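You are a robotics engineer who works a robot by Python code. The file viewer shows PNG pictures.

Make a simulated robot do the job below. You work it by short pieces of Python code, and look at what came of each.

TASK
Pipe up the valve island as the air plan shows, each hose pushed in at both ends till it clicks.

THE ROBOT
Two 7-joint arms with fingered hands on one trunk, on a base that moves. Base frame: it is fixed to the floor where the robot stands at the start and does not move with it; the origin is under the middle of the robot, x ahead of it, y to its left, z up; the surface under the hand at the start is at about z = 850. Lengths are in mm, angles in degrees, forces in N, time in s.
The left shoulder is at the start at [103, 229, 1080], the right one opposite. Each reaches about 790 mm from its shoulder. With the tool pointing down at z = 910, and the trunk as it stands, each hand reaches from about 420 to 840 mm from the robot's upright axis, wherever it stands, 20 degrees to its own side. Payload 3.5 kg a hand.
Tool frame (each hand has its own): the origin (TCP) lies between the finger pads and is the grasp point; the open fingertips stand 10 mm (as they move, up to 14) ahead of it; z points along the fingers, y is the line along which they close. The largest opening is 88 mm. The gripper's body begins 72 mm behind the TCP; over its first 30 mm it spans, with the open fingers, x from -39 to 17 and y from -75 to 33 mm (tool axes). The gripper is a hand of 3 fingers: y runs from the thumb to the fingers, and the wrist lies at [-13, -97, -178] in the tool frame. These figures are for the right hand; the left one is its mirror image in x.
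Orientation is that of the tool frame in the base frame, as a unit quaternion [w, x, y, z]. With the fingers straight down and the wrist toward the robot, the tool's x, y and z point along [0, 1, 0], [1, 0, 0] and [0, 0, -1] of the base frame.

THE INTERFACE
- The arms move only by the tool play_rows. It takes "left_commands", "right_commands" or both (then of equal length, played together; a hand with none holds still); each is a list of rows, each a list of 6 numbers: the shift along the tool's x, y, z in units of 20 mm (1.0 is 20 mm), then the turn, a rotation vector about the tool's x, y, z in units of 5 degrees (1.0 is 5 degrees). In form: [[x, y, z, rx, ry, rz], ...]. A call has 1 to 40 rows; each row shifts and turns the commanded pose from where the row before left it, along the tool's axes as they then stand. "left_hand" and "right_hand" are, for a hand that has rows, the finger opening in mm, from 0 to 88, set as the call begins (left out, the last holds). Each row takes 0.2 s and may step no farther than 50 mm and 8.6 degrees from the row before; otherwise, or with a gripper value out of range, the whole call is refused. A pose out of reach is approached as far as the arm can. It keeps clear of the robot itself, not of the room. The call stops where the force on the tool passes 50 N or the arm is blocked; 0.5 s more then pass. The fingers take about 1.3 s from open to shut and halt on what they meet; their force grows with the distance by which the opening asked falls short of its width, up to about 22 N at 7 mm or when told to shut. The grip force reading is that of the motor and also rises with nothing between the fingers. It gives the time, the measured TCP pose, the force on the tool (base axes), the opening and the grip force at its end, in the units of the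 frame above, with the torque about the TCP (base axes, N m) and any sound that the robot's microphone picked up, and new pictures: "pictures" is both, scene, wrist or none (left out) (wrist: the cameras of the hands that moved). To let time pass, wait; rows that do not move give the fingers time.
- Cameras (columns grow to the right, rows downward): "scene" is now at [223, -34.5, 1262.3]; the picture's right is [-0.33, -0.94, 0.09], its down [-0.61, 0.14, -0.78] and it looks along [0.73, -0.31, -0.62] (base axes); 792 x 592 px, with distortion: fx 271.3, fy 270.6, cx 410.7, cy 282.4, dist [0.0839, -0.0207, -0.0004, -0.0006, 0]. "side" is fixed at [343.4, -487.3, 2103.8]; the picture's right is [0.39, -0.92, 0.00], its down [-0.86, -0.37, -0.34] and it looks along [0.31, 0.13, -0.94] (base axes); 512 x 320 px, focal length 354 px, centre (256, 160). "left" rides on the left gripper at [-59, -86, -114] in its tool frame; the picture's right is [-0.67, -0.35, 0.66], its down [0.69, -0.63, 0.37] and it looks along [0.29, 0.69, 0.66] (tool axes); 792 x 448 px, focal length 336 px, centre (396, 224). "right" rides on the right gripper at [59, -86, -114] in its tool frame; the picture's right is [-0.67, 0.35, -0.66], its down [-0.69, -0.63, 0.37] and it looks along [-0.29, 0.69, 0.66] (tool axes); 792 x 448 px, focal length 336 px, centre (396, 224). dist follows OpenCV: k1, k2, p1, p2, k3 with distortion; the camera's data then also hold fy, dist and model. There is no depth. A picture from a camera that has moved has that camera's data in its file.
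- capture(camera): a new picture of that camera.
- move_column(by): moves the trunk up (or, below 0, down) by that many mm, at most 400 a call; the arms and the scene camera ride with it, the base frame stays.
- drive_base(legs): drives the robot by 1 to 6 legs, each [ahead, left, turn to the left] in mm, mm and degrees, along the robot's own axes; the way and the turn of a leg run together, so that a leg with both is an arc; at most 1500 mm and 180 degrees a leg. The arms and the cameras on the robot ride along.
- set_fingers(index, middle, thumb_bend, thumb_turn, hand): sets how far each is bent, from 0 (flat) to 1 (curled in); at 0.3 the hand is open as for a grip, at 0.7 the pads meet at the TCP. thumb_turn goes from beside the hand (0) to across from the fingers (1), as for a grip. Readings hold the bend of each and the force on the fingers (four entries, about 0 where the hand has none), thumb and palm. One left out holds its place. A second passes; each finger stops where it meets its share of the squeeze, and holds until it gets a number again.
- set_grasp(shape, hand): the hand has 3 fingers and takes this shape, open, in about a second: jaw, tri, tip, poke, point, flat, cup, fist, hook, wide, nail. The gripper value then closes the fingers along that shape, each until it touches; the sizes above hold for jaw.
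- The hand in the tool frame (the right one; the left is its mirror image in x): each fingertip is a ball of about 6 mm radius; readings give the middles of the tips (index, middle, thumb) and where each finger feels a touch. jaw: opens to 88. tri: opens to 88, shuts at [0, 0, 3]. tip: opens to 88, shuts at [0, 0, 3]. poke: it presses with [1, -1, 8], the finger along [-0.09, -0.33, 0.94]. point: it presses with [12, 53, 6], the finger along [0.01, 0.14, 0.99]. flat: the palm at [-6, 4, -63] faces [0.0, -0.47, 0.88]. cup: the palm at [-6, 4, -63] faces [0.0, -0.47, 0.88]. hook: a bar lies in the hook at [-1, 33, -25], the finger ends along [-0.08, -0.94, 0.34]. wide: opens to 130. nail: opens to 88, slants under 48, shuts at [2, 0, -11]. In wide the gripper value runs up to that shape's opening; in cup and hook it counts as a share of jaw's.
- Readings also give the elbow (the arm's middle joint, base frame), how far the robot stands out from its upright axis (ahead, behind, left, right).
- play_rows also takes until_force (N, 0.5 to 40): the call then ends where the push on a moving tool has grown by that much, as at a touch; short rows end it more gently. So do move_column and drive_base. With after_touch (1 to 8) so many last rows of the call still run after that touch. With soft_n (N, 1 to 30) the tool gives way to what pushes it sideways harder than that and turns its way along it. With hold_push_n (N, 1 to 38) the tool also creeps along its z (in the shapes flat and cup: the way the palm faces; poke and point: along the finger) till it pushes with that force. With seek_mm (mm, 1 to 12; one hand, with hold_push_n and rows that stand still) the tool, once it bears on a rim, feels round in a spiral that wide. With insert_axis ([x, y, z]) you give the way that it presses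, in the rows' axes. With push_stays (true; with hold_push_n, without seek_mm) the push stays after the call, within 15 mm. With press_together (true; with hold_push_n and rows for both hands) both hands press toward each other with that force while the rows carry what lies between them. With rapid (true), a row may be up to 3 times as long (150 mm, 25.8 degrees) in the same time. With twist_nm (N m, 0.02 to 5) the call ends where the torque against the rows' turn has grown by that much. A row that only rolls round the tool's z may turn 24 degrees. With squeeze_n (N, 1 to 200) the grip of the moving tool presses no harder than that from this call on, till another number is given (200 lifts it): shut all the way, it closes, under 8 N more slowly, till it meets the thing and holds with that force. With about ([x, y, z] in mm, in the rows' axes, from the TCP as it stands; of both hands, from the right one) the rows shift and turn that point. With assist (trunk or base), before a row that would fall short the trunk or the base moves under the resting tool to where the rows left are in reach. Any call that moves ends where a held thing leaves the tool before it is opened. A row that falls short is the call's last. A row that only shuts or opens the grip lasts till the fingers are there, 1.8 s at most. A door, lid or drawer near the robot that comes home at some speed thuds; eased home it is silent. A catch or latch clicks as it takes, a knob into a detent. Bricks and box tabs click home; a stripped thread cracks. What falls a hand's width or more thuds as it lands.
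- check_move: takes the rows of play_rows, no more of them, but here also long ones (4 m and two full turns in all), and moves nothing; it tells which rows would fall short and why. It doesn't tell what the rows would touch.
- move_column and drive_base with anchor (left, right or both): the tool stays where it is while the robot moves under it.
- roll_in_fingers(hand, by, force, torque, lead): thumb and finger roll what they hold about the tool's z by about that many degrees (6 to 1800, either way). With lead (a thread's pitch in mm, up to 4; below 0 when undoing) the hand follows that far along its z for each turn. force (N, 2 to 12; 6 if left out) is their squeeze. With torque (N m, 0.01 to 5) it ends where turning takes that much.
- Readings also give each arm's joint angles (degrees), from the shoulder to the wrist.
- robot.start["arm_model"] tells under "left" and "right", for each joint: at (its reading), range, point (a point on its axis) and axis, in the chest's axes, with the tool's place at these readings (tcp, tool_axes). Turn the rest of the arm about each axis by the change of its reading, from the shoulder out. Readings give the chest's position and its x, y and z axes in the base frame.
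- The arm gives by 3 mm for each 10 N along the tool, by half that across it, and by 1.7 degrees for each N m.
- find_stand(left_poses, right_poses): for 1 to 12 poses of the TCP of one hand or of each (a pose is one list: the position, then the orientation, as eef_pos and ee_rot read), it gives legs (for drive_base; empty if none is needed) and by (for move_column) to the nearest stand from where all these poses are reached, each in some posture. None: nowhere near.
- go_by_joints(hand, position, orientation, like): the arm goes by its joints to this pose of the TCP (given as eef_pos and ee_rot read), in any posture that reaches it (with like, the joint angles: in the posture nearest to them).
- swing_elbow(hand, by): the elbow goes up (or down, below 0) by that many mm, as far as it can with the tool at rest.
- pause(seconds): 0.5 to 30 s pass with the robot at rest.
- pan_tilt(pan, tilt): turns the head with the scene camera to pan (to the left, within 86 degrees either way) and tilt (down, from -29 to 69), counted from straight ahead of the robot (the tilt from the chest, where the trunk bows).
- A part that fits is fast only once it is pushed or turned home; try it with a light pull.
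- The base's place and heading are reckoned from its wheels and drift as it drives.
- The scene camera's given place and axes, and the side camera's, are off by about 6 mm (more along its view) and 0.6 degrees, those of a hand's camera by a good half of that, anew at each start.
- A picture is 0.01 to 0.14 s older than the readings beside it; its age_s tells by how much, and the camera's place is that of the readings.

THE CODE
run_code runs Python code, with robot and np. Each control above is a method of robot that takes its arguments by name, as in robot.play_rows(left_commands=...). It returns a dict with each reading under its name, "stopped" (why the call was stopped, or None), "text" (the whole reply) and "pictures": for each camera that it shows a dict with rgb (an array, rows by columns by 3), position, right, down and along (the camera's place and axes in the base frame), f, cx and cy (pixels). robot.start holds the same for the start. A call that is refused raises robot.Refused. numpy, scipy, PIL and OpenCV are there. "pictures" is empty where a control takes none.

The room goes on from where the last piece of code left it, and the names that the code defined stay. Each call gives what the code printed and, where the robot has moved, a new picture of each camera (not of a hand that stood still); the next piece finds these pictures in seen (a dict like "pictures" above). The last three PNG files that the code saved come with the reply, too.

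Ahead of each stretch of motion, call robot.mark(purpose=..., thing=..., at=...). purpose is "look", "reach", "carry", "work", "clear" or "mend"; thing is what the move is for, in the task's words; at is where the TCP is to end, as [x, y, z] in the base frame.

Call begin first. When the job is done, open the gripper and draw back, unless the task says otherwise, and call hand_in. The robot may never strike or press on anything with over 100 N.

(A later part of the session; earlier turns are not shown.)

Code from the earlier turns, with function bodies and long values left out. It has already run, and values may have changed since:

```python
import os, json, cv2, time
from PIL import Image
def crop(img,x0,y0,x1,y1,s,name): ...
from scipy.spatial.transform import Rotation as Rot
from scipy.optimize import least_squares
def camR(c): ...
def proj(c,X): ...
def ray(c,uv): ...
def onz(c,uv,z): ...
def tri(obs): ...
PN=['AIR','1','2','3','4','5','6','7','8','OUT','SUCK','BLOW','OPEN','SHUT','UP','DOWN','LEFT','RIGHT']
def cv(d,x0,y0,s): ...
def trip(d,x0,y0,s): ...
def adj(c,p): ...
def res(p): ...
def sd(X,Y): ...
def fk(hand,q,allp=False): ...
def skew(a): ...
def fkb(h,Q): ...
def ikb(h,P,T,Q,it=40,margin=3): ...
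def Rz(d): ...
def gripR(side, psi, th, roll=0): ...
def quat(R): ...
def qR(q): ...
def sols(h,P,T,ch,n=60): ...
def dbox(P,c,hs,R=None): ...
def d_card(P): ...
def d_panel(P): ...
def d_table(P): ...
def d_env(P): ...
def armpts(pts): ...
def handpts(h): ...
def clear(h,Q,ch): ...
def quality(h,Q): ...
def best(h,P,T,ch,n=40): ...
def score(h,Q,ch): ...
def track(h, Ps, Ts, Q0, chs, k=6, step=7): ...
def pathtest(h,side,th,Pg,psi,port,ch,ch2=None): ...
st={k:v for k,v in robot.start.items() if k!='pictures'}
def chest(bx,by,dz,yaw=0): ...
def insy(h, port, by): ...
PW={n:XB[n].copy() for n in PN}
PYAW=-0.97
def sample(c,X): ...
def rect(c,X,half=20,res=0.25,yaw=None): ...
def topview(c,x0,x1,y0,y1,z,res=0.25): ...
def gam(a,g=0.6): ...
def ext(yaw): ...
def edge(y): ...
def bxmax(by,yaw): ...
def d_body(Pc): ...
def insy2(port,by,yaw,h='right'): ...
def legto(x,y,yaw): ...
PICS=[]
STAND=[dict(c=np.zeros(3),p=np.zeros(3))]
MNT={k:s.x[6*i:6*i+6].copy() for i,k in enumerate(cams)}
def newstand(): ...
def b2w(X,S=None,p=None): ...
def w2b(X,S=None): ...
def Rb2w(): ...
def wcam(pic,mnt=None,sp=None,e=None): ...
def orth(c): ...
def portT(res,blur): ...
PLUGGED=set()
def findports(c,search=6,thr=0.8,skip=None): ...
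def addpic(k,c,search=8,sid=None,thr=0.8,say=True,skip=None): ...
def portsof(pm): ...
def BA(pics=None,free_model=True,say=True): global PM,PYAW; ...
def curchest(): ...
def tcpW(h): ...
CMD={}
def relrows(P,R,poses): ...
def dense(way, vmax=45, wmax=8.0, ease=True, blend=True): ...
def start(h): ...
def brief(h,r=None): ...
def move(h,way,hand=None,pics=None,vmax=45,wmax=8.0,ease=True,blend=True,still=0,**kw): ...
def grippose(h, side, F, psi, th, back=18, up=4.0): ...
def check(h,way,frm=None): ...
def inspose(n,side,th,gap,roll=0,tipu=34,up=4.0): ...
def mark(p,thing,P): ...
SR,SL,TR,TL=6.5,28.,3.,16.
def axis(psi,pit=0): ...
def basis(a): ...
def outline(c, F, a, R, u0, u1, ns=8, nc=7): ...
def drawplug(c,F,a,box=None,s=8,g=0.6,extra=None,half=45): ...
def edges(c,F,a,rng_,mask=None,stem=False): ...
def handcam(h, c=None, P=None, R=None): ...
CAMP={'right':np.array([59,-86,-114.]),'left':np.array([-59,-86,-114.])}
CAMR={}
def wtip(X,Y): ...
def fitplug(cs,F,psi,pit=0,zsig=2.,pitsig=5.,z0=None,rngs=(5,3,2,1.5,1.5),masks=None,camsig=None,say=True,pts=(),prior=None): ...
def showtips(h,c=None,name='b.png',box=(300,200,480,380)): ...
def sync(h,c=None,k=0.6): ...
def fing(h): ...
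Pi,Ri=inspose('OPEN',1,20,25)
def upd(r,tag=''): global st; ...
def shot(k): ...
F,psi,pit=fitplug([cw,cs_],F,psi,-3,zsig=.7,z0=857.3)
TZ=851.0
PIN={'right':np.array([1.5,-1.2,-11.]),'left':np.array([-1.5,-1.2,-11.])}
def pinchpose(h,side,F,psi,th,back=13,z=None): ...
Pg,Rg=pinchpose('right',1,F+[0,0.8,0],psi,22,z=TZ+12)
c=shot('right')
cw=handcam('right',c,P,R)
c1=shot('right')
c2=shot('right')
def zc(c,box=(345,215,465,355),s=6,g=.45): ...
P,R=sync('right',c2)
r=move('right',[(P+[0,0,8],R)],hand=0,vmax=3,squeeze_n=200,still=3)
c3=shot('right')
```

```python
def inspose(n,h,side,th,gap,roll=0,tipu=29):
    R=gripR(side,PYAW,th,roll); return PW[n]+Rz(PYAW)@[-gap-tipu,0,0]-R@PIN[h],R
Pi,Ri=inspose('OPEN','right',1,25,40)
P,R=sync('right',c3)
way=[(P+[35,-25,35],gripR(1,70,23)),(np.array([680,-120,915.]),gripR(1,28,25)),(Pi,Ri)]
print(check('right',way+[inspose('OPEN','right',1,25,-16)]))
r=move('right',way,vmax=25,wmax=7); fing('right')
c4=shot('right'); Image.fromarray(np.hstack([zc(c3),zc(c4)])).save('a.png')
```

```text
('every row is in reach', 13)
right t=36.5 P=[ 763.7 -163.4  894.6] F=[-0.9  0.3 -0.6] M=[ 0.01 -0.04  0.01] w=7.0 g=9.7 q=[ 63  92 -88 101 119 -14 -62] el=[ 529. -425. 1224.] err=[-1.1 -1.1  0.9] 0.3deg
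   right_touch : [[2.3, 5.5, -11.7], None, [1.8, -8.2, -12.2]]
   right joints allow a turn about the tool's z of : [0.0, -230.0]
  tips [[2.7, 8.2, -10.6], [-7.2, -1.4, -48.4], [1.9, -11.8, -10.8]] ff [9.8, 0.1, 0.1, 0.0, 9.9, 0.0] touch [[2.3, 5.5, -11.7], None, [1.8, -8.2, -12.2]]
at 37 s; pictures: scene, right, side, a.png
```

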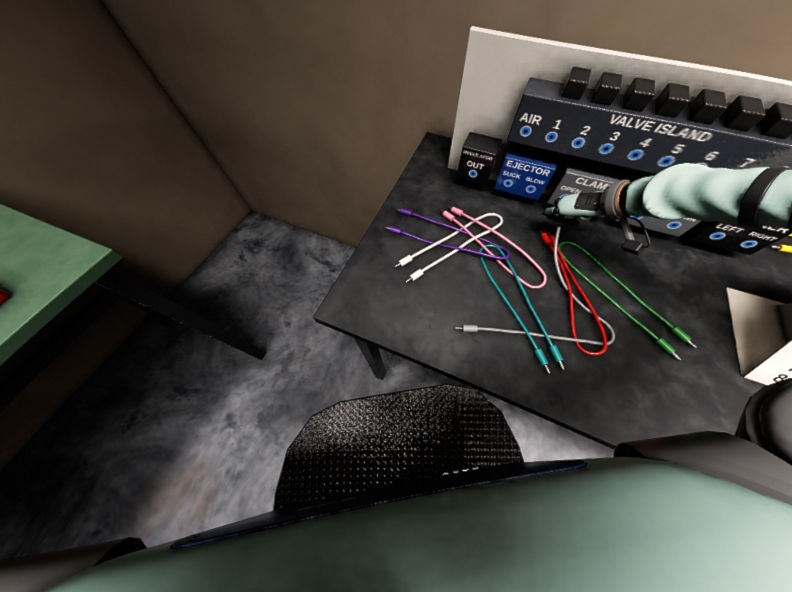

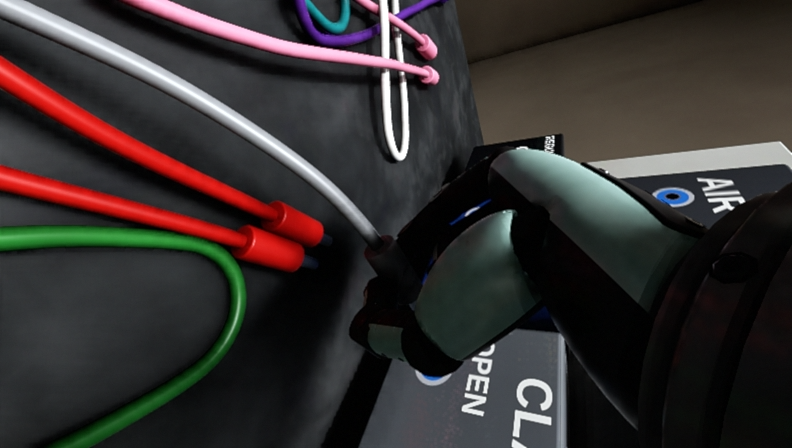

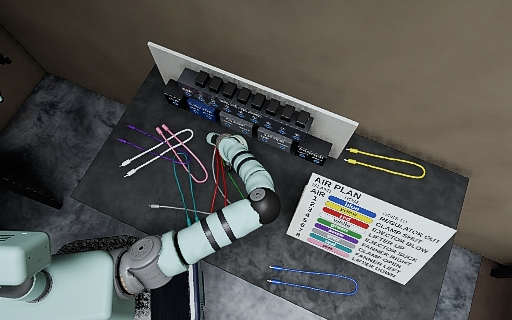

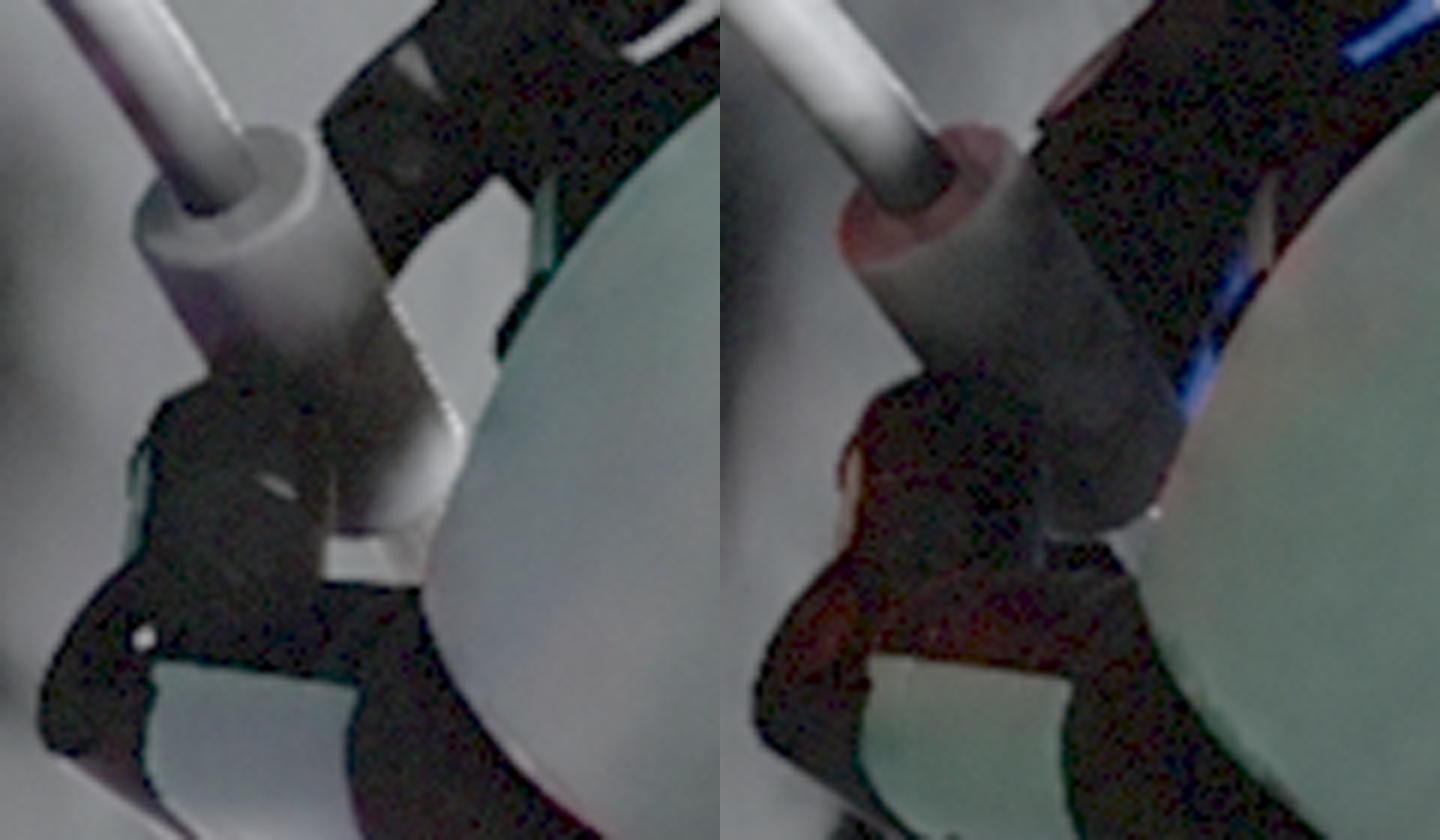

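```python
HPOLY=np.array([(394,233),(428,192),(468,161),(488,156),(498,144),(542,144),(602,164),(700,219),(792,178),(792,448),(594,448),(570,360),(540,308),(502,339),(468,364),(457,378),(435,382),(403,368),(383,364),(352,343),(346,325),(362,300),(362,285),(361,250),(378,232)])
def handmask(h):
    m=np.zeros((448,792),np.uint8); p=HPOLY.copy()
    if h=='left': p[:,0]=792-p[:,0]
    cv2.fillPoly(m,[p.astype(np.int32)],1); return m
HM={h:handmask(h) for h in ['left','right']}
def findports(c,search=6,thr=0.8,skip=None,k=None):
    out={}; res=0.5
    for n in PN:
        if n in (PLUGGED if skip is None else skip): continue
        X=PW[n]; q=camR(c)@(X-c['position'])
        if q[2]<60: continue
        uv=proj(c,X)[0]; H,W=c['rgb'].shape[:2]; mpp=q[2]/c['f']
        if not(0<uv[0]<W and 0<uv[1]<H) or np.hypot(q[0],q[1])/q[2]>2.2: continue
        v=(X-c['position'])/np.linalg.norm(X-c['position'])
        if v[0]<0.3: continue
        A=rect(c,X,12+search,res)[...,1].astype(np.float32); T,M=portT(res,0.55*mpp/np.sqrt(v[0]))
        vis=np.full((H,W),255,np.uint8); vis[:2]=vis[-2:]=0; vis[:,:2]=vis[:,-2:]=0
        if k in HM: vis[HM[k]>0]=0
        V=(rect({**c,'rgb':vis},X,12+search,res)>250).astype(np.float32); A=A*V
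        cc=lambda a,b: cv2.matchTemplate(a,b,cv2.TM_CCORR)
        n_=cc(V,M); sa=cc(A,M); saa=cc(A*A,M); s_t=cc(V,T*M); stt=cc(V,T*T*M); sat=cc(A,T*M); n1=np.maximum(n_,1)
        C=(sat-sa*s_t/n1)/np.sqrt(np.maximum(saa-sa*sa/n1,1)*np.maximum(stt-s_t*s_t/n1,1)); C[n_<0.33*M.sum()]=0
        i,j=np.unravel_index(C.argmax(),C.shape)
        if C[i,j]<thr or min(i,j)==0 or max(i,j)==len(C)-1 or C[i-1:i+2,j-1:j+2].min()==0: continue
        di=.5*(C[i-1,j]-C[i+1,j])/(C[i-1,j]-2*C[i,j]+C[i+1,j]); dj=.5*(C[i,j-1]-C[i,j+1])/(C[i,j-1]-2*C[i,j]+C[i,j+1])
        Y=X+((j+dj)*res-search)*(Rz(PYAW)@[0,-1,0])+((i+di)*res-search)*np.array([0,0,-1.])
        out[n]=(proj(c,Y)[0],C[i,j],Y-X,n_[i,j]/M.sum())
    return out
def addpic(k,c,search=8,sid=None,thr=0.8,say=True,skip=None):
    pic=dict(k=k,c=orth(c),s=len(STAND)-1 if sid is None else sid,e=np.zeros(6),st=dict(st))
    f=findports(wcam(pic),search,thr,skip,k); pic['obs']={n:v[0] for n,v in f.items()}
    if f and say:
        d=np.array([v[2] for v in f.values()]); med=np.median(d,0)
        print(k,len(f),'ports; offset',med.round(1),'spread',np.abs(d-med).max(0).round(1),'ncc',round(min(v[1] for v in f.values()),2), {n:(v[2][1:].round(1).tolist(),round(float(v[1]),2),round(float(v[3]),2)) for n,v in f.items()} if len(f)<5 else '')
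    elif say: print(k,'no ports')
    PICS.append(pic); return pic
def avgshot(k,n=4):
    cs=[shot(k) for i in range(n)]; c=dict(cs[-1]); c['rgb']=np.mean([x['rgb'] for x in cs],0).round().astype(np.uint8); return c
c5=avgshot('right'); pw=addpic('right',c5,search=9)
ps=addpic('scene',shot('scene'))
def toolcam(h,c):
    return handcam(h,c,np.zeros(3),np.eye(3))
def thumbmask(h,c):
    ct=toolcam(h,c); tp=np.array(st[h+'_fingertips'][2]); m=proj(ct,tp)[0]; rr=8.0*336/((tp-ct['position'])@ct['along'])
    def f(uv,X):
        u=uv[:,0] if h=='right' else 792-uv[:,0]
        return (np.linalg.norm(uv-m,axis=1)>rr)&((u-428)+(uv[:,1]-275)*13/38<-2.5)&(uv[:,1]<310)
    return f
def inhand(h,c,side,th,u0=13,name='a.png',g=.45,rngs=(6,4,2,1.5,1.5),pts=(),yaw0=0):
    # plug pose in the nominal plug frame (x along the stem, z up), origin at the TCP
    G=gripR(side,0,th); ct=handcam(h,c,np.zeros(3),G); t=st.get(h+'_touch'); mid=G@((np.array(t[0])+np.array(t[2]))/2)
    def prior(F,a): d=mid-F; d=d-(d@a)*a; return np.r_[d/0.5,(a[1]-np.sin(np.radians(yaw0)))/0.1]
    F,psi,pit=fitplug([ct],mid+u0*axis(yaw0),yaw0,0,zsig=10,pitsig=15,masks=[thumbmask(h,c)],camsig=[0.5],prior=prior,rngs=rngs,pts=pts,say=False)
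    a=axis(psi,pit); d=mid-F; print('in hand: grip %.1f behind front, yaw %.1f pitch %.1f, off pinch'%(-d@a,psi,pit),(d-(d@a)*a).round(1),'tip',(G.T@(F+TL*a)).round(1))
    Image.fromarray(cv2.resize(drawplug(ct,F+0*a,a,half=27,g=g,extra=[mid]),(900,900),interpolation=cv2.INTER_CUBIC)).save(name)
    return G.T@F,G.T@a
Ft,at=inhand('right',c5,1,25)
cw=wcam(pw); Image.fromarray(np.hstack([rect(cw,PW[n],20,.1) for n in ['OPEN','AIR']])).save('b.png')
```

```text
right 1 ports; offset [ 0.   0.8 -0.8] spread [0. 0. 0.] ncc 0.93 {'AIR': ([0.8, -0.8], 0.93, 0.73)}
scene 12 ports; offset [ 0.   0.5 -0.1] spread [0.  0.4 0.2] ncc 0.92 
in hand: grip 11.6 behind front, yaw -0.1 pitch 5.1, off pinch [ 0.  -0.  -0.2] tip [-24.   -1.4  -2.7]
at 38 s; pictures: a.png, b.png
```

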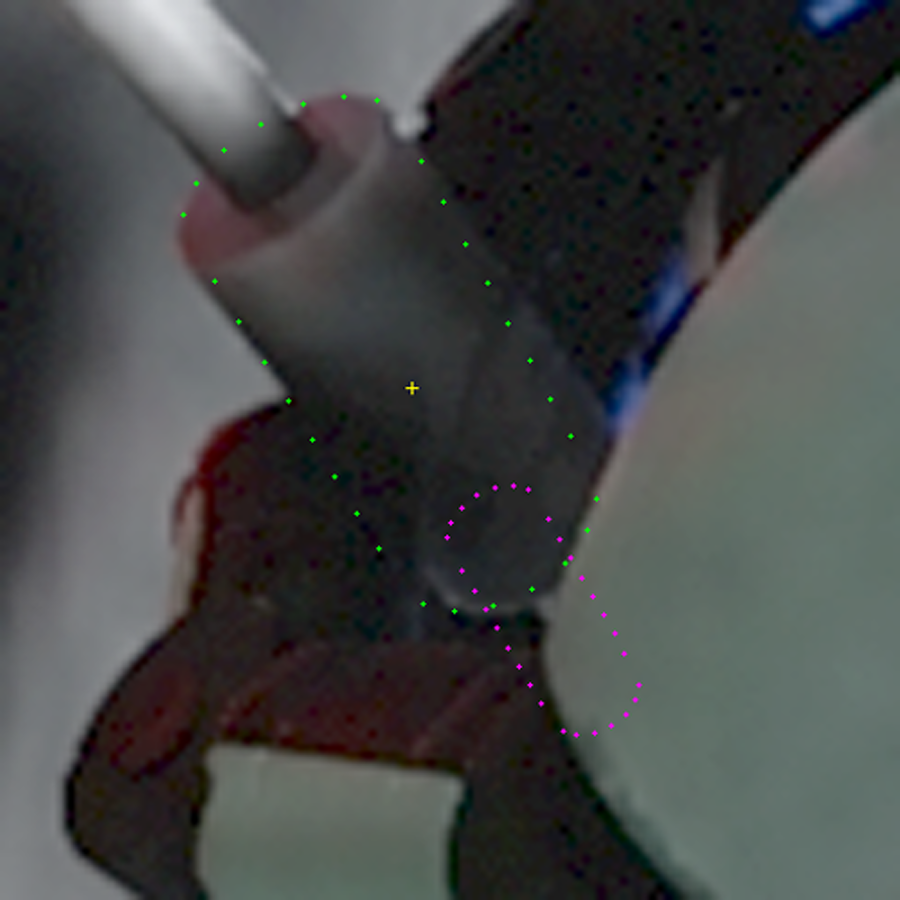

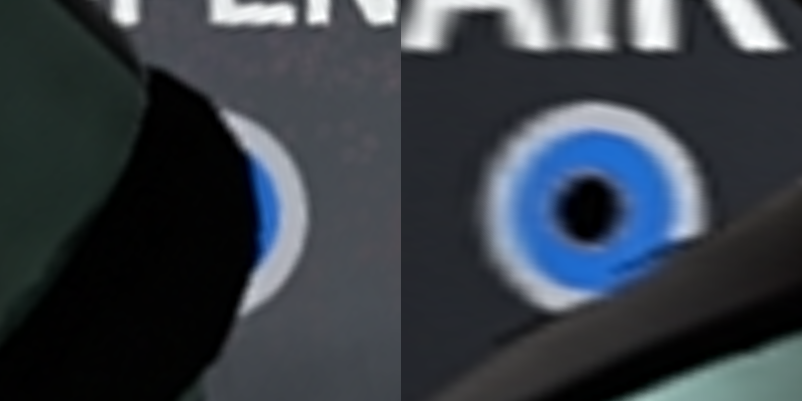

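```python
def edges(c,F,a,rng_,mask=None,stem=False):
    if 'lab' not in c: c['lab']=cv2.GaussianBlur((255*((c['rgb']+2.)/257)**0.5).astype(np.float32),(0,0),0.7 if 'dist' not in c else .4)
    X,Tn,kind=outline(c,F,a,SR,-SL,0); uv=proj(c,X); tg=proj(c,X+0.1*Tn)-uv; tg/=np.linalg.norm(tg,axis=1)[:,None]; n=np.stack([tg[:,1],-tg[:,0]],1)
    n*=np.sign(((uv-proj(c,F-SL/2*a))*n).sum(1))[:,None]; ppm=c['f']/((F-c['position'])@c['along'])
    ts=np.arange(-rng_-1,rng_+1.01,0.25); V=0
    for o in (-1,0,1):
        G=(uv[:,None]+ts[None,:,None]*n[:,None]+o*0.6*ppm*tg[:,None]-0.5).astype(np.float32); V=V+cv2.remap(c['lab'],G[...,0],G[...,1],cv2.INTER_CUBIC)/3
    gr=np.linalg.norm(V[:,4:]-V[:,:-4],axis=2); tt=ts[2:-2]
    j=(gr*np.exp(-0.5*(tt/(1.2*rng_))**2)).argmax(1); j=np.clip(j,1,len(tt)-2); i=np.arange(len(j)); den=gr[i,j-1]-2*gr[i,j]+gr[i,j+1]
    off=tt[j]+0.25*np.clip(0.5*(gr[i,j-1]-gr[i,j+1])/np.where(np.abs(den)<1e-6,1e-6,den),-1,1); w=np.clip(gr[i,j]/12,0,1)
    vis=np.ones(len(w))
    for u,sg,kd in((0,TL,'f'),(-SL,-20,'r')):
        p0,p1=proj(c,[F+u*a,F+(u+sg)*a]); d=p1-p0; t=np.clip(((uv-p0)@d)/(d@d),0,1); dist=np.linalg.norm(uv-p0-t[:,None]*d,axis=1)
        vis[(kind==kd)&(dist<3.8*ppm)]=0
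    if mask is not None: vis=vis*mask(uv,X)
    edges.score=(np.tanh(gr[:,len(tt)//2]/15)*vis).sum()-0.3*vis.sum()
    return uv+off[:,None]*n,n,w*vis
def inhand(h,c,side,th,name='a.png',g=.45,pts=(),prange=(-25,26),yrange=(-12,13),show=True):
    G=gripR(side,0,th); ct=handcam(h,c,np.zeros(3),G); t=st.get(h+'_touch'); mid=G@((np.array(t[0])+np.array(t[2]))/2); mk=thumbmask(h,c)
    def sc(x):
        a=axis(x[0],x[1]); edges(ct,mid+x[2]*a+[0,0,x[3]],a,0.5,mk); return edges.score-0.5*(x[3]/0.7)**2-0.5*(x[0]/8)**2
    cand=sorted([(sc((y,p,u,0)),y,p,u,0) for y in range(*yrange,6) for p in range(*prange,3) for u in np.arange(8,19,1.5)],reverse=True)[:5]
    from scipy.optimize import minimize
    x=min([minimize(lambda x:-sc(x),c_[1:],method='Nelder-Mead',options=dict(initial_simplex=np.array(c_[1:])+np.vstack([np.zeros(4),np.diag([3,2,.8,.6])]),maxfev=120)) for c_ in cand],key=lambda o:o.fun).x
    def prior(F,a): d=mid-F; d=d-(d@a)*a; return np.r_[d/0.5,a[1]/0.12]
    F,psi,pit=fitplug([ct],mid+x[2]*axis(x[0],x[1])+[0,0,x[3]],x[0],x[1],zsig=10,pitsig=15,masks=[mk],camsig=[0.3],prior=prior,rngs=(2,1.5,1.5),pts=pts,say=False)
    a=axis(psi,pit); d=mid-F; print('in hand: search',x.round(1),'grip %.1f behind front, yaw %.1f pitch %.1f, off pinch'%(-d@a,psi,pit),(d-(d@a)*a).round(1),'tip',(G.T@(F+TL*a)).round(1))
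    if show: Image.fromarray(cv2.resize(drawplug(ct,F+0*a,a,half=27,g=g,extra=[mid]),(800,800),interpolation=cv2.INTER_CUBIC)).save(name)
    return G.T@F,G.T@a
t0=time.time(); Ft,at=inhand('right',c5,1,25); print(time.time()-t0)
_=inhand('right',c3,1,25,name='b.png')
```

```text
in hand: search [ 0.5  2.6 11.4  0.1] grip 11.2 behind front, yaw 3.0 pitch 1.7, off pinch [ 0.   0.  -0.1] tip [-23.    0.   -1.3]
4.831022262573242
in hand: search [ 8.4 -5.8 10.3  0.7] grip 10.2 behind front, yaw 11.8 pitch -6.3, off pinch [ 0.  -0.3 -0.5] tip [-20.    4.3   1. ]
at 38 s; pictures: a.png, b.png
```

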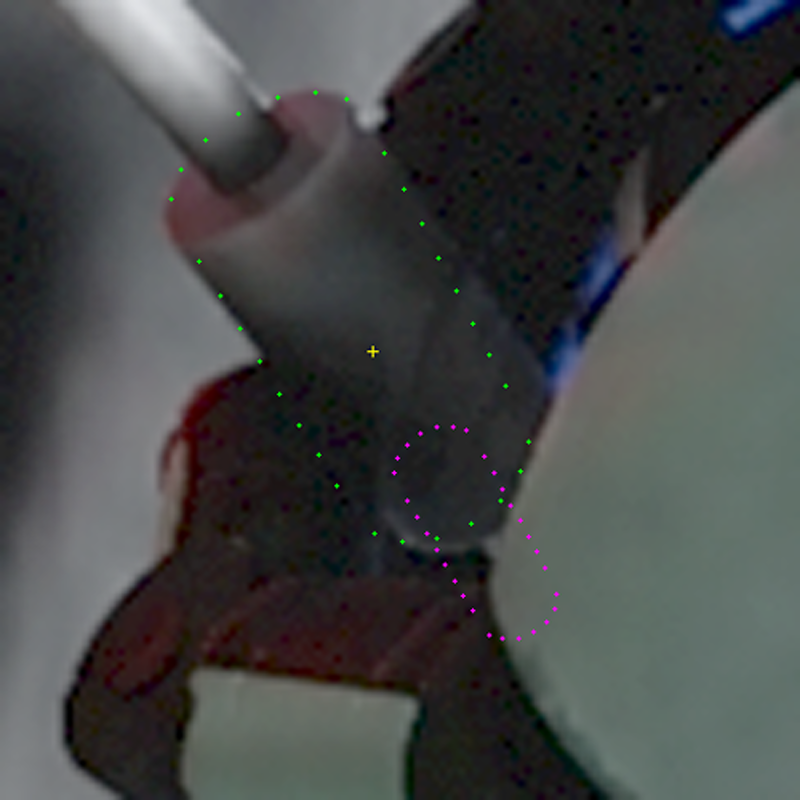

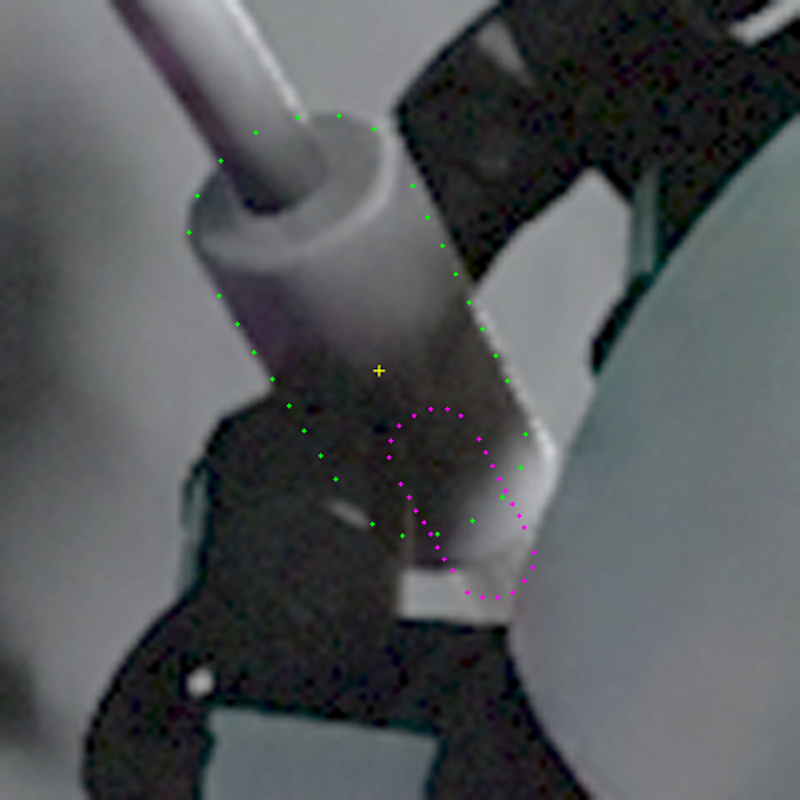

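```python
def zoom(c,box=(355,222,435,318),s=12,name='a.png',lo=None,hi=None,g=.6,blur=.5):
    a=cv2.GaussianBlur(c['rgb'].astype(np.float32),(0,0),blur)[box[1]:box[3],box[0]:box[2]]
    lo=np.percentile(a,1) if lo is None else lo; hi=np.percentile(a,90) if hi is None else hi
    a=(255*np.clip((a-lo)/(hi-lo),0,1)**g).astype(np.uint8); im=cv2.resize(a,None,fx=s,fy=s,interpolation=cv2.INTER_CUBIC)
    if name: Image.fromarray(im).save(name)
    return im
c6=avgshot('right',6)
zoom(c6,hi=50,g=.8); fing('right')
cs2=avgshot('scene',2)
zoom(cs2,(530,180,600,240),14,'b.png',hi=200)
```

```text
tips [[2.7, 8.2, -10.6], [-7.2, -1.4, -48.4], [1.9, -11.8, -10.8]] ff [9.8, 0.1, 0.1, 0.0, 9.9, 0.0] touch [[2.3, 5.5, -11.7], None, [1.8, -8.2, -12.2]]
at 38 s; pictures: a.png, b.png
```

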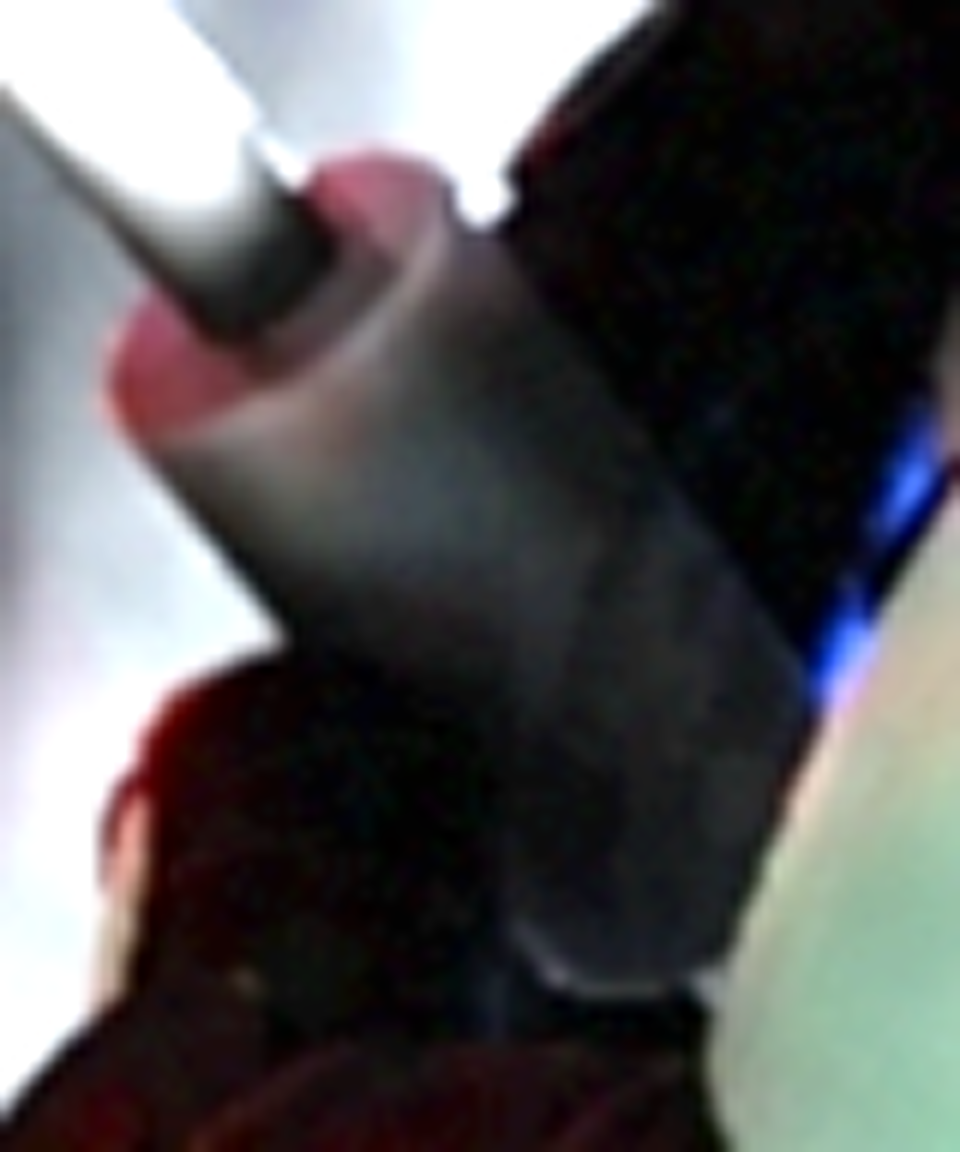

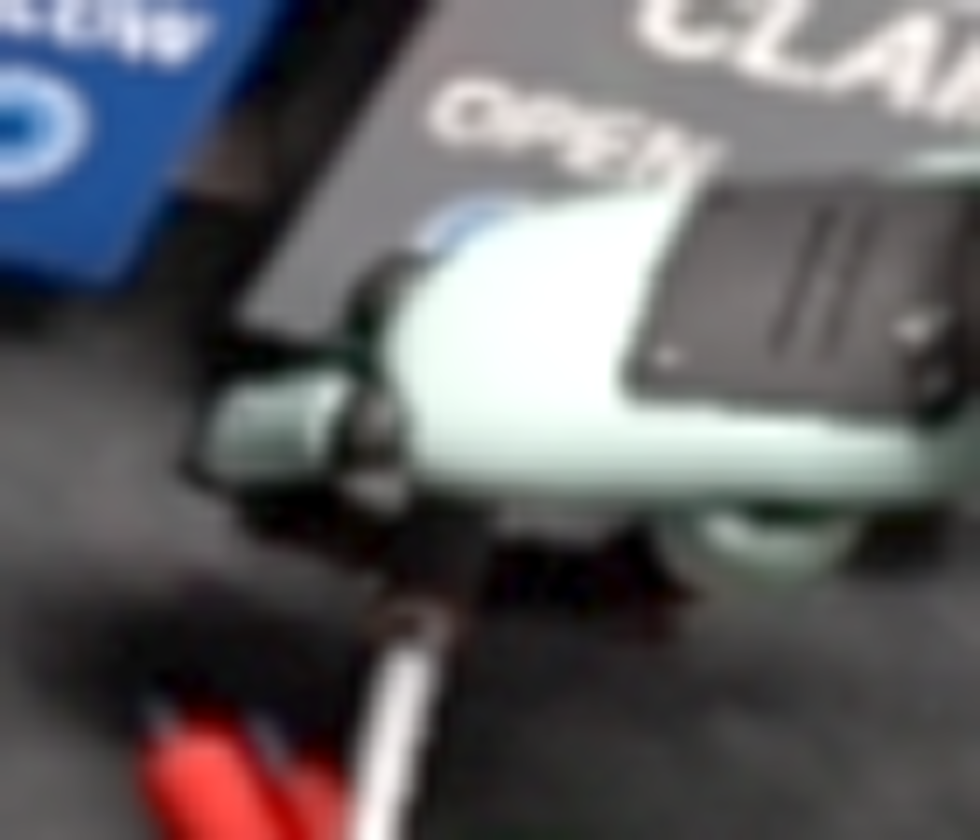

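```python
from scipy.spatial import ConvexHull
PH=np.linspace(0,2*np.pi,64,endpoint=False)
def circ(F,a,u,R): e1,e2=basis(a); return F+u*a+R*(np.cos(PH)[:,None]*e1+np.sin(PH)[:,None]*e2)
def hull(c,F,a):
    return ConvexHull(proj(c,np.vstack([circ(F,a,-SL,SR-.6),circ(F,a,-SL+.6,SR),circ(F,a,-.6,SR),circ(F,a,0,SR-.6)])))
def hulldist(c,F,a,uv): E=hull(c,F,a).equations; return (uv@E[:,:2].T+E[:,2]).max(1)
def rimdist(c,F,a,uv): E=ConvexHull(proj(c,circ(F,a,-SL+.15,SR-.2))).equations; return (uv@E[:,:2].T+E[:,2]).max(1)
def drawhull(c,F,a,box,s,im,col=(0,255,0)):
    H=hull(c,F,a); p=H.points[H.vertices]
    cv2.polylines(im,[((p-box[:2])*s).astype(np.int32)],True,col,1); cv2.polylines(im,[((proj(c,circ(F,a,-SL+.15,SR-.2))-box[:2])*s).astype(np.int32)],True,(255,255,0),1)
    H=ConvexHull(proj(c,np.vstack([circ(F,a,0,TR),circ(F,a,TL,TR)]))); cv2.polylines(im,[((H.points[H.vertices]-box[:2])*s).astype(np.int32)],True,(255,0,255),1); return im
def clickfit(h,c,side,th,edge,rim=(),box=(355,222,435,318),s=12,hi=60,name='a.png'):
    G=gripR(side,0,th); ct=handcam(h,c,np.zeros(3),G); t=st.get(h+'_touch'); mid=G@((np.array(t[0])+np.array(t[2]))/2)
    e=np.array(edge)/s+box[:2]; rm=np.array(rim).reshape(-1,2)/s+box[:2]
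    def f(x):
        a=axis(x[3],x[4]); d=mid-x[:3]; d=d-(d@a)*a
        return np.r_[hulldist(ct,x[:3],a,e+x[5:])/.4,rimdist(ct,x[:3],a,rm+x[5:])/.5 if len(rm) else [],d/.5,x[3]/6,x[5:]/1.]
    o=least_squares(f,np.r_[mid+[13,0,0],0,0,0,0]); x=o.x; a=axis(x[3],x[4]); sd_=np.sqrt(np.diag(np.linalg.inv(o.jac.T@o.jac)))
    print('grip %.1f yaw %.1f+-%.1f pitch %.1f+-%.1f'%((x[:3]-mid)@a,x[3],sd_[3],x[4],sd_[4]),'shift',x[5:],'res',o.fun.round(1),'tip',G.T@(x[:3]+TL*a))
    ct['cx']-=x[5]; ct['cy']-=x[6]
    Image.fromarray(drawhull(ct,x[:3],a,box,s,zoom(c,box,s,None,hi=hi))).save(name); return G.T@x[:3],G.T@a
Ft,at=clickfit('right',c6,1,25,[(145,472),(218,560),(280,635),(505,255),(600,372),(700,515),(790,650),(104,375),(135,305),(330,156),(385,146),(442,172),(555,985),(620,1000),(690,988)],[(170,443),(260,410),(350,345),(420,270)])
```

```text
grip 8.8 yaw 1.1+-0.5 pitch 11.8+-0.6 shift [-2.95 -1.23] res [ 2.2  1.7  1.3  1.4  3.3  2.9  1.8  2.   1.2  2.   2.8  0.9  2.6  2.2  2.5  2.2  0.8  0.1  0.6  1.2  4.7 -6.1  0.2 -2.9 -1.2] tip [-22.82  -3.26  -9.31]
at 38 s; pictures: a.png
```

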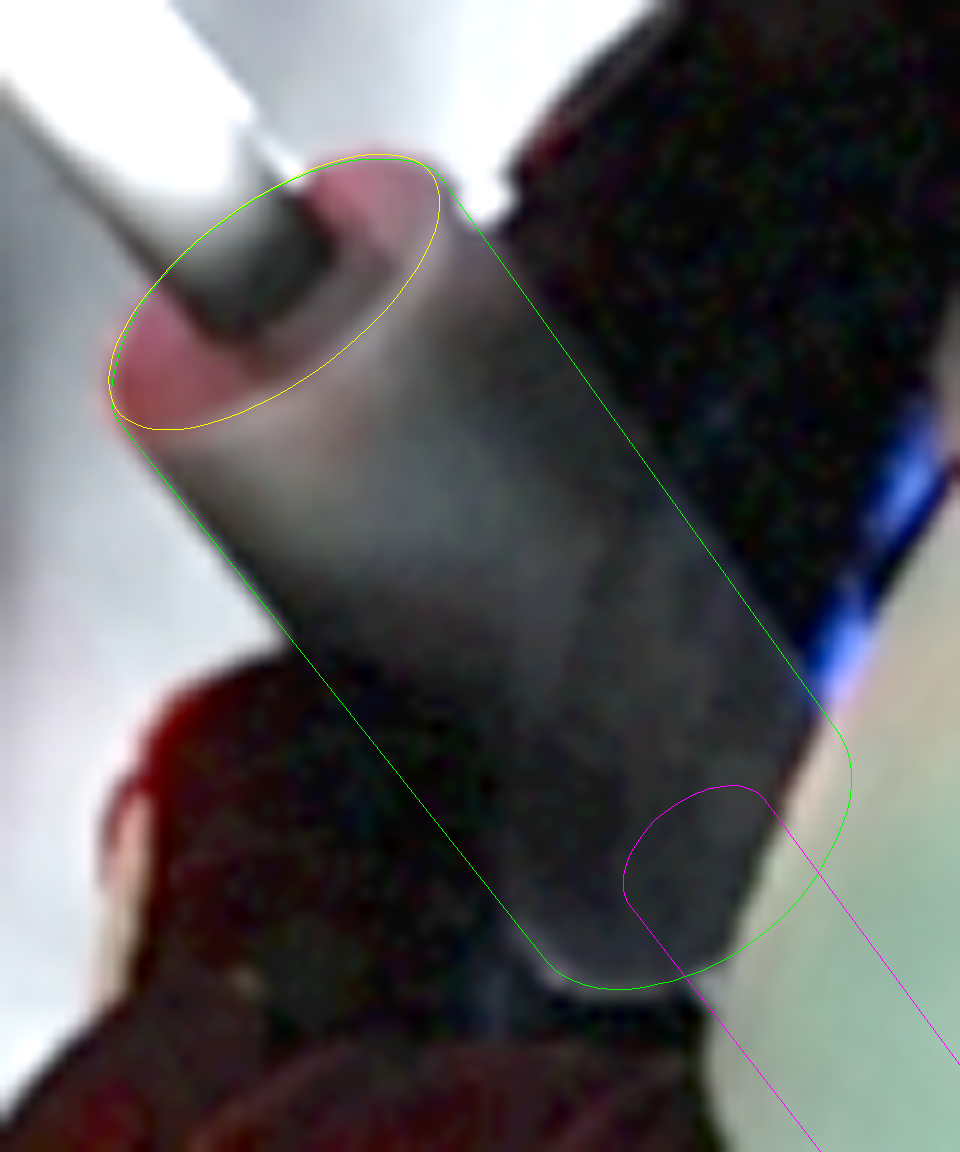

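```python
E1=[(145,472),(218,560),(280,635),(505,255),(600,372),(700,515),(790,650),(104,375),(135,305),(330,156),(385,146),(442,172),(555,985),(620,1000),(690,988)]; R1=[(170,443),(260,410),(350,345),(420,270)]
for SR,SL in [(7,28),(7,29),(7,30),(7.25,29),(7.5,30)]:
    print(SR,SL); Ft,at=clickfit('right',c6,1,25,E1,R1)
SR,SL=7,30
Ft,at=clickfit('right',c6,1,25,E1,R1)
# check against far views of the white plug
cl=wcam(PICS[2]); cs0=wcam(PICS[0]); cl3=wcam(PICS[9])
ims=[]
for c_ in [cl,cs0,cl3]:
    im=topview(c_,490,590,60,160,858,0.2); ims.append(im)
Image.fromarray(np.hstack(ims)).save('b.png')
```

```text
7 28
grip 11.2 yaw -0.4+-0.5 pitch 13.3+-0.6 shift [-1.54  0.07] res [ 0.1 -0.5 -0.9 -0.5  1.4  1.  -0.2  1.   1.   1.8  2.  -0.9  0.5  1.3  2.1  1.4  0.7  0.1  0.2  0.7  1.3 -2.9 -0.1 -1.5  0.1] tip [-24.87  -2.2   -7.93]
7 29
grip 12.5 yaw 0.8+-0.5 pitch 12.4+-0.6 shift [-1.25  0.4 ] res [ 0.2 -0.2 -0.5 -0.3  1.5  1.  -0.3  0.4  0.   0.8  1.3 -0.8  0.9  0.4  0.6  1.2  0.3 -0.3  0.1  0.4  0.  -1.9  0.1 -1.3  0.4] tip [-25.92  -0.97  -6.68]
7 30
grip 13.7 yaw 2.1+-0.4 pitch 11.4+-0.5 shift [-0.97  0.74] res [ 0.3  0.  -0.2 -0.2  1.6  1.  -0.3 -0.1 -1.  -0.3  0.7 -0.7  1.4 -0.4 -0.6  1.  -0.2 -0.8 -0.1  0.2 -1.  -0.9  0.3 -1.   0.7] tip [-26.9    0.22  -5.43]
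7.25 29
grip 13.5 yaw 0.2+-0.5 pitch 13.0+-0.6 shift [-0.61  0.95] res [-0.8 -1.3 -1.6 -1.3  0.5  0.  -1.2 -0.1 -0.1  0.6  0.8 -1.7 -0.1 -0.1  0.4  0.8  0.2 -0.3 -0.1  0.1 -1.7 -0.3  0.  -0.6  1. ] tip [-26.87  -0.43  -6.  ]
7.5 30
grip 15.9 yaw 0.8+-0.4 pitch 12.7+-0.5 shift [0.31 1.83] res [-1.7 -2.  -2.3 -2.  -0.3 -0.9 -2.2 -1.1 -1.2 -0.6 -0.3 -2.5 -0.6 -1.4 -1.1  0.2 -0.4 -0.9 -0.5 -0.4 -4.5  2.2  0.1  0.3  1.8] tip [-28.84   1.34  -4.07]
grip 13.7 yaw 2.1+-0.4 pitch 11.4+-0.5 shift [-0.97  0.74] res [ 0.3  0.  -0.2 -0.2  1.6  1.  -0.3 -0.1 -1.  -0.3  0.7 -0.7  1.4 -0.4 -0.6  1.  -0.2 -0.8 -0.1  0.2 -1.  -0.9  0.3 -1.   0.7] tip [-26.9    0.22  -5.43]
at 38 s; pictures: a.png, b.png
```

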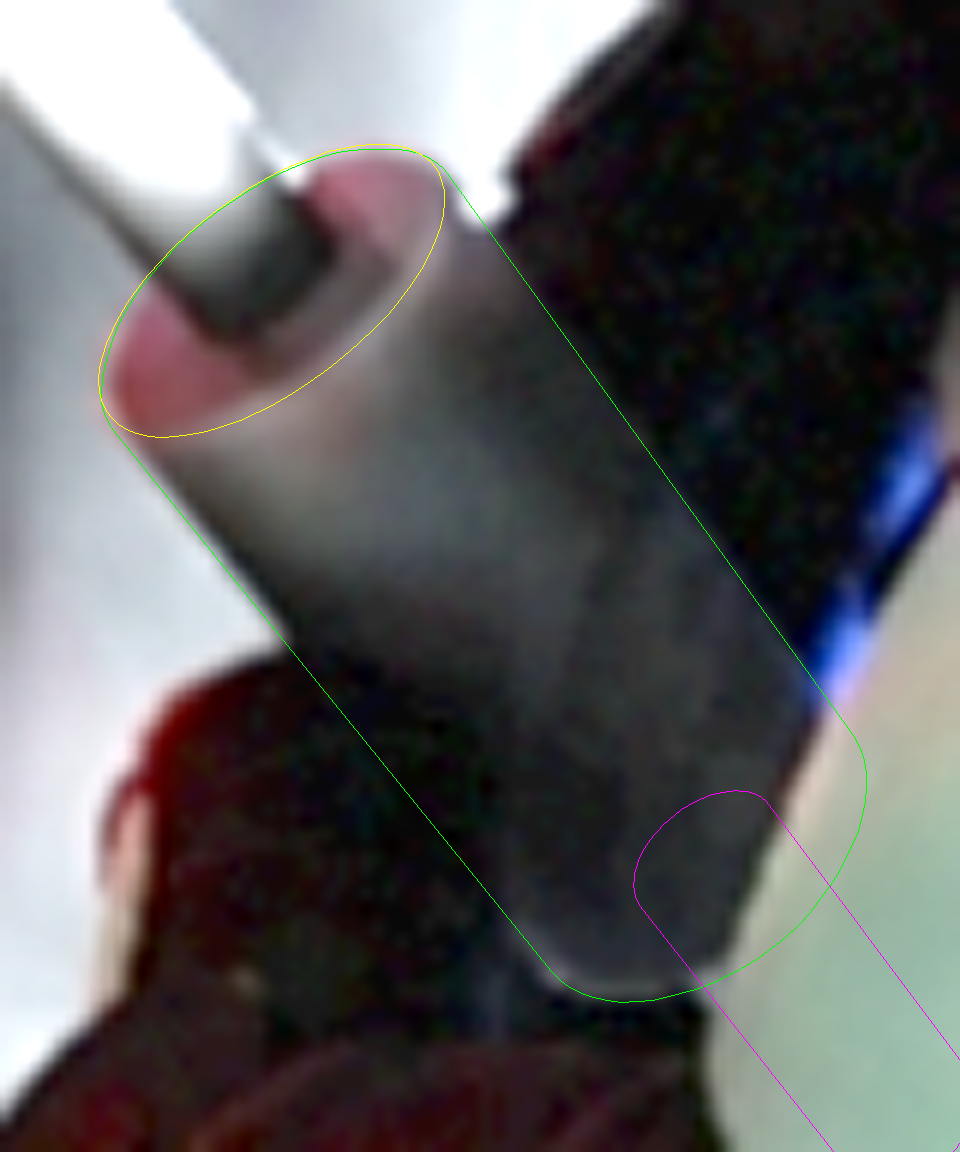

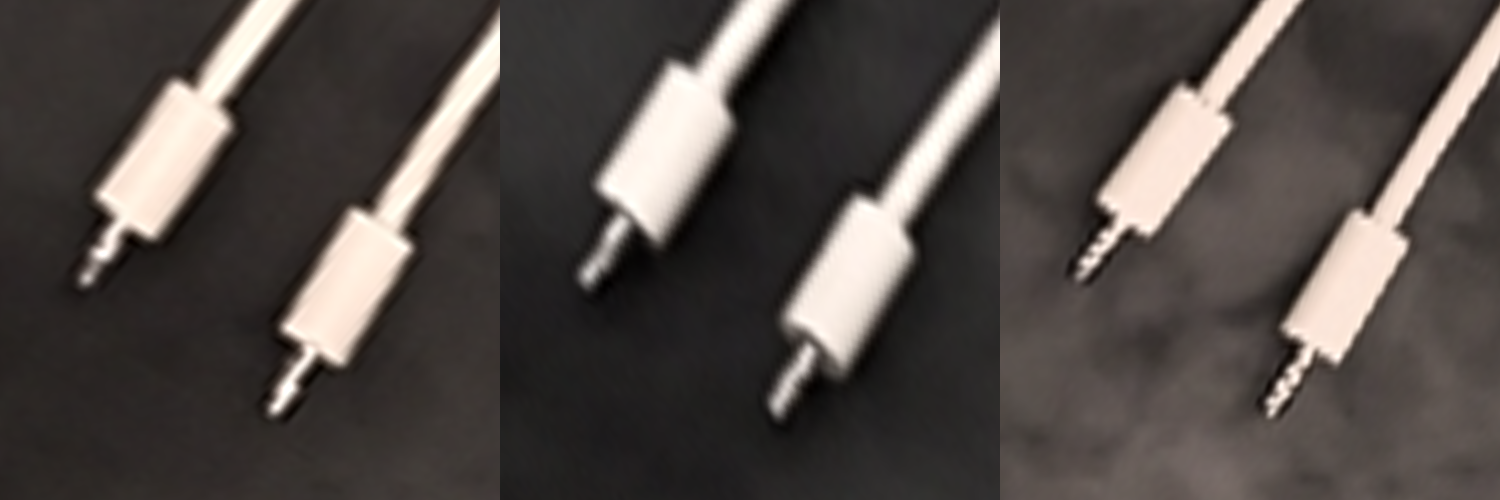

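```python
SR,SL=7,29.5
Ft,at=clickfit('right',c6,1,25,E1,R1)
cw=wcam(pw); pw['obs']['OPEN']=proj(cw,PW['OPEN']+[0,0.3,-1.4])[0]
BA(); print(PW['OPEN'],pw['e'])
def tcp_from_cam(pic):
    h=pic['k']; c=adj(wcam(pic),np.zeros(6)); Rm=Rot.from_rotvec(np.radians(MNT[h][3:])).as_matrix(); M=Rm.T@camR(c); R=M.T@CAMR[h]
    return c['position']-M.T@MNT[h][:3]-R@CAMP[h],R
print(tcp_from_cam(pw)[0],tcpW('right')[0],CMD['right'][0])
print(np.abs(c4['rgb'][225:315,360:430].astype(int)-c6['rgb'][225:315,360:430]).mean())
Image.fromarray(np.hstack([zoom(c4,name=None,hi=60,s=8),zoom(c6,name=None,hi=60,s=8)])).save('b.png')
```

```text
grip 13.1 yaw 1.4+-0.4 pitch 12.0+-0.6 shift [-1.11  0.57] res [ 0.3 -0.1 -0.3 -0.2  1.5  1.  -0.3  0.2 -0.5  0.3  1.  -0.7  1.2 -0.1 -0.1  1.1  0.1 -0.5  0.   0.3 -0.5 -1.4  0.2 -1.1  0.6] tip [-26.43  -0.38  -6.08]
rms 0.24 panel [ 826.87   -1.06 1027.14  901.96] +- [1.67 0.15 1.76 1.93] pitch -50.01 stand [0.57 1.32 0.11] +- [1.27 1.23 0.09]
{'scene': [-3.94, -6.72, 9.32, 0.05, -0.34, -0.29], 'left': [-0.7, 0.47, -1.26, 0.05, 0.14, 0.03], 'right': [0.96, 2.35, 0.66, -0.06, 0.05, 0.05]}
[ 827.97 -164.89  901.96] [ 0.13  0.17 -0.05  0.02 -0.01  0.01]
[ 765.07 -161.43  894.09] [ 763.8  -163.28  894.6 ] [ 764.77 -162.36  893.7 ]
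3.206084656084656
at 38 s; pictures: a.png, b.png
```

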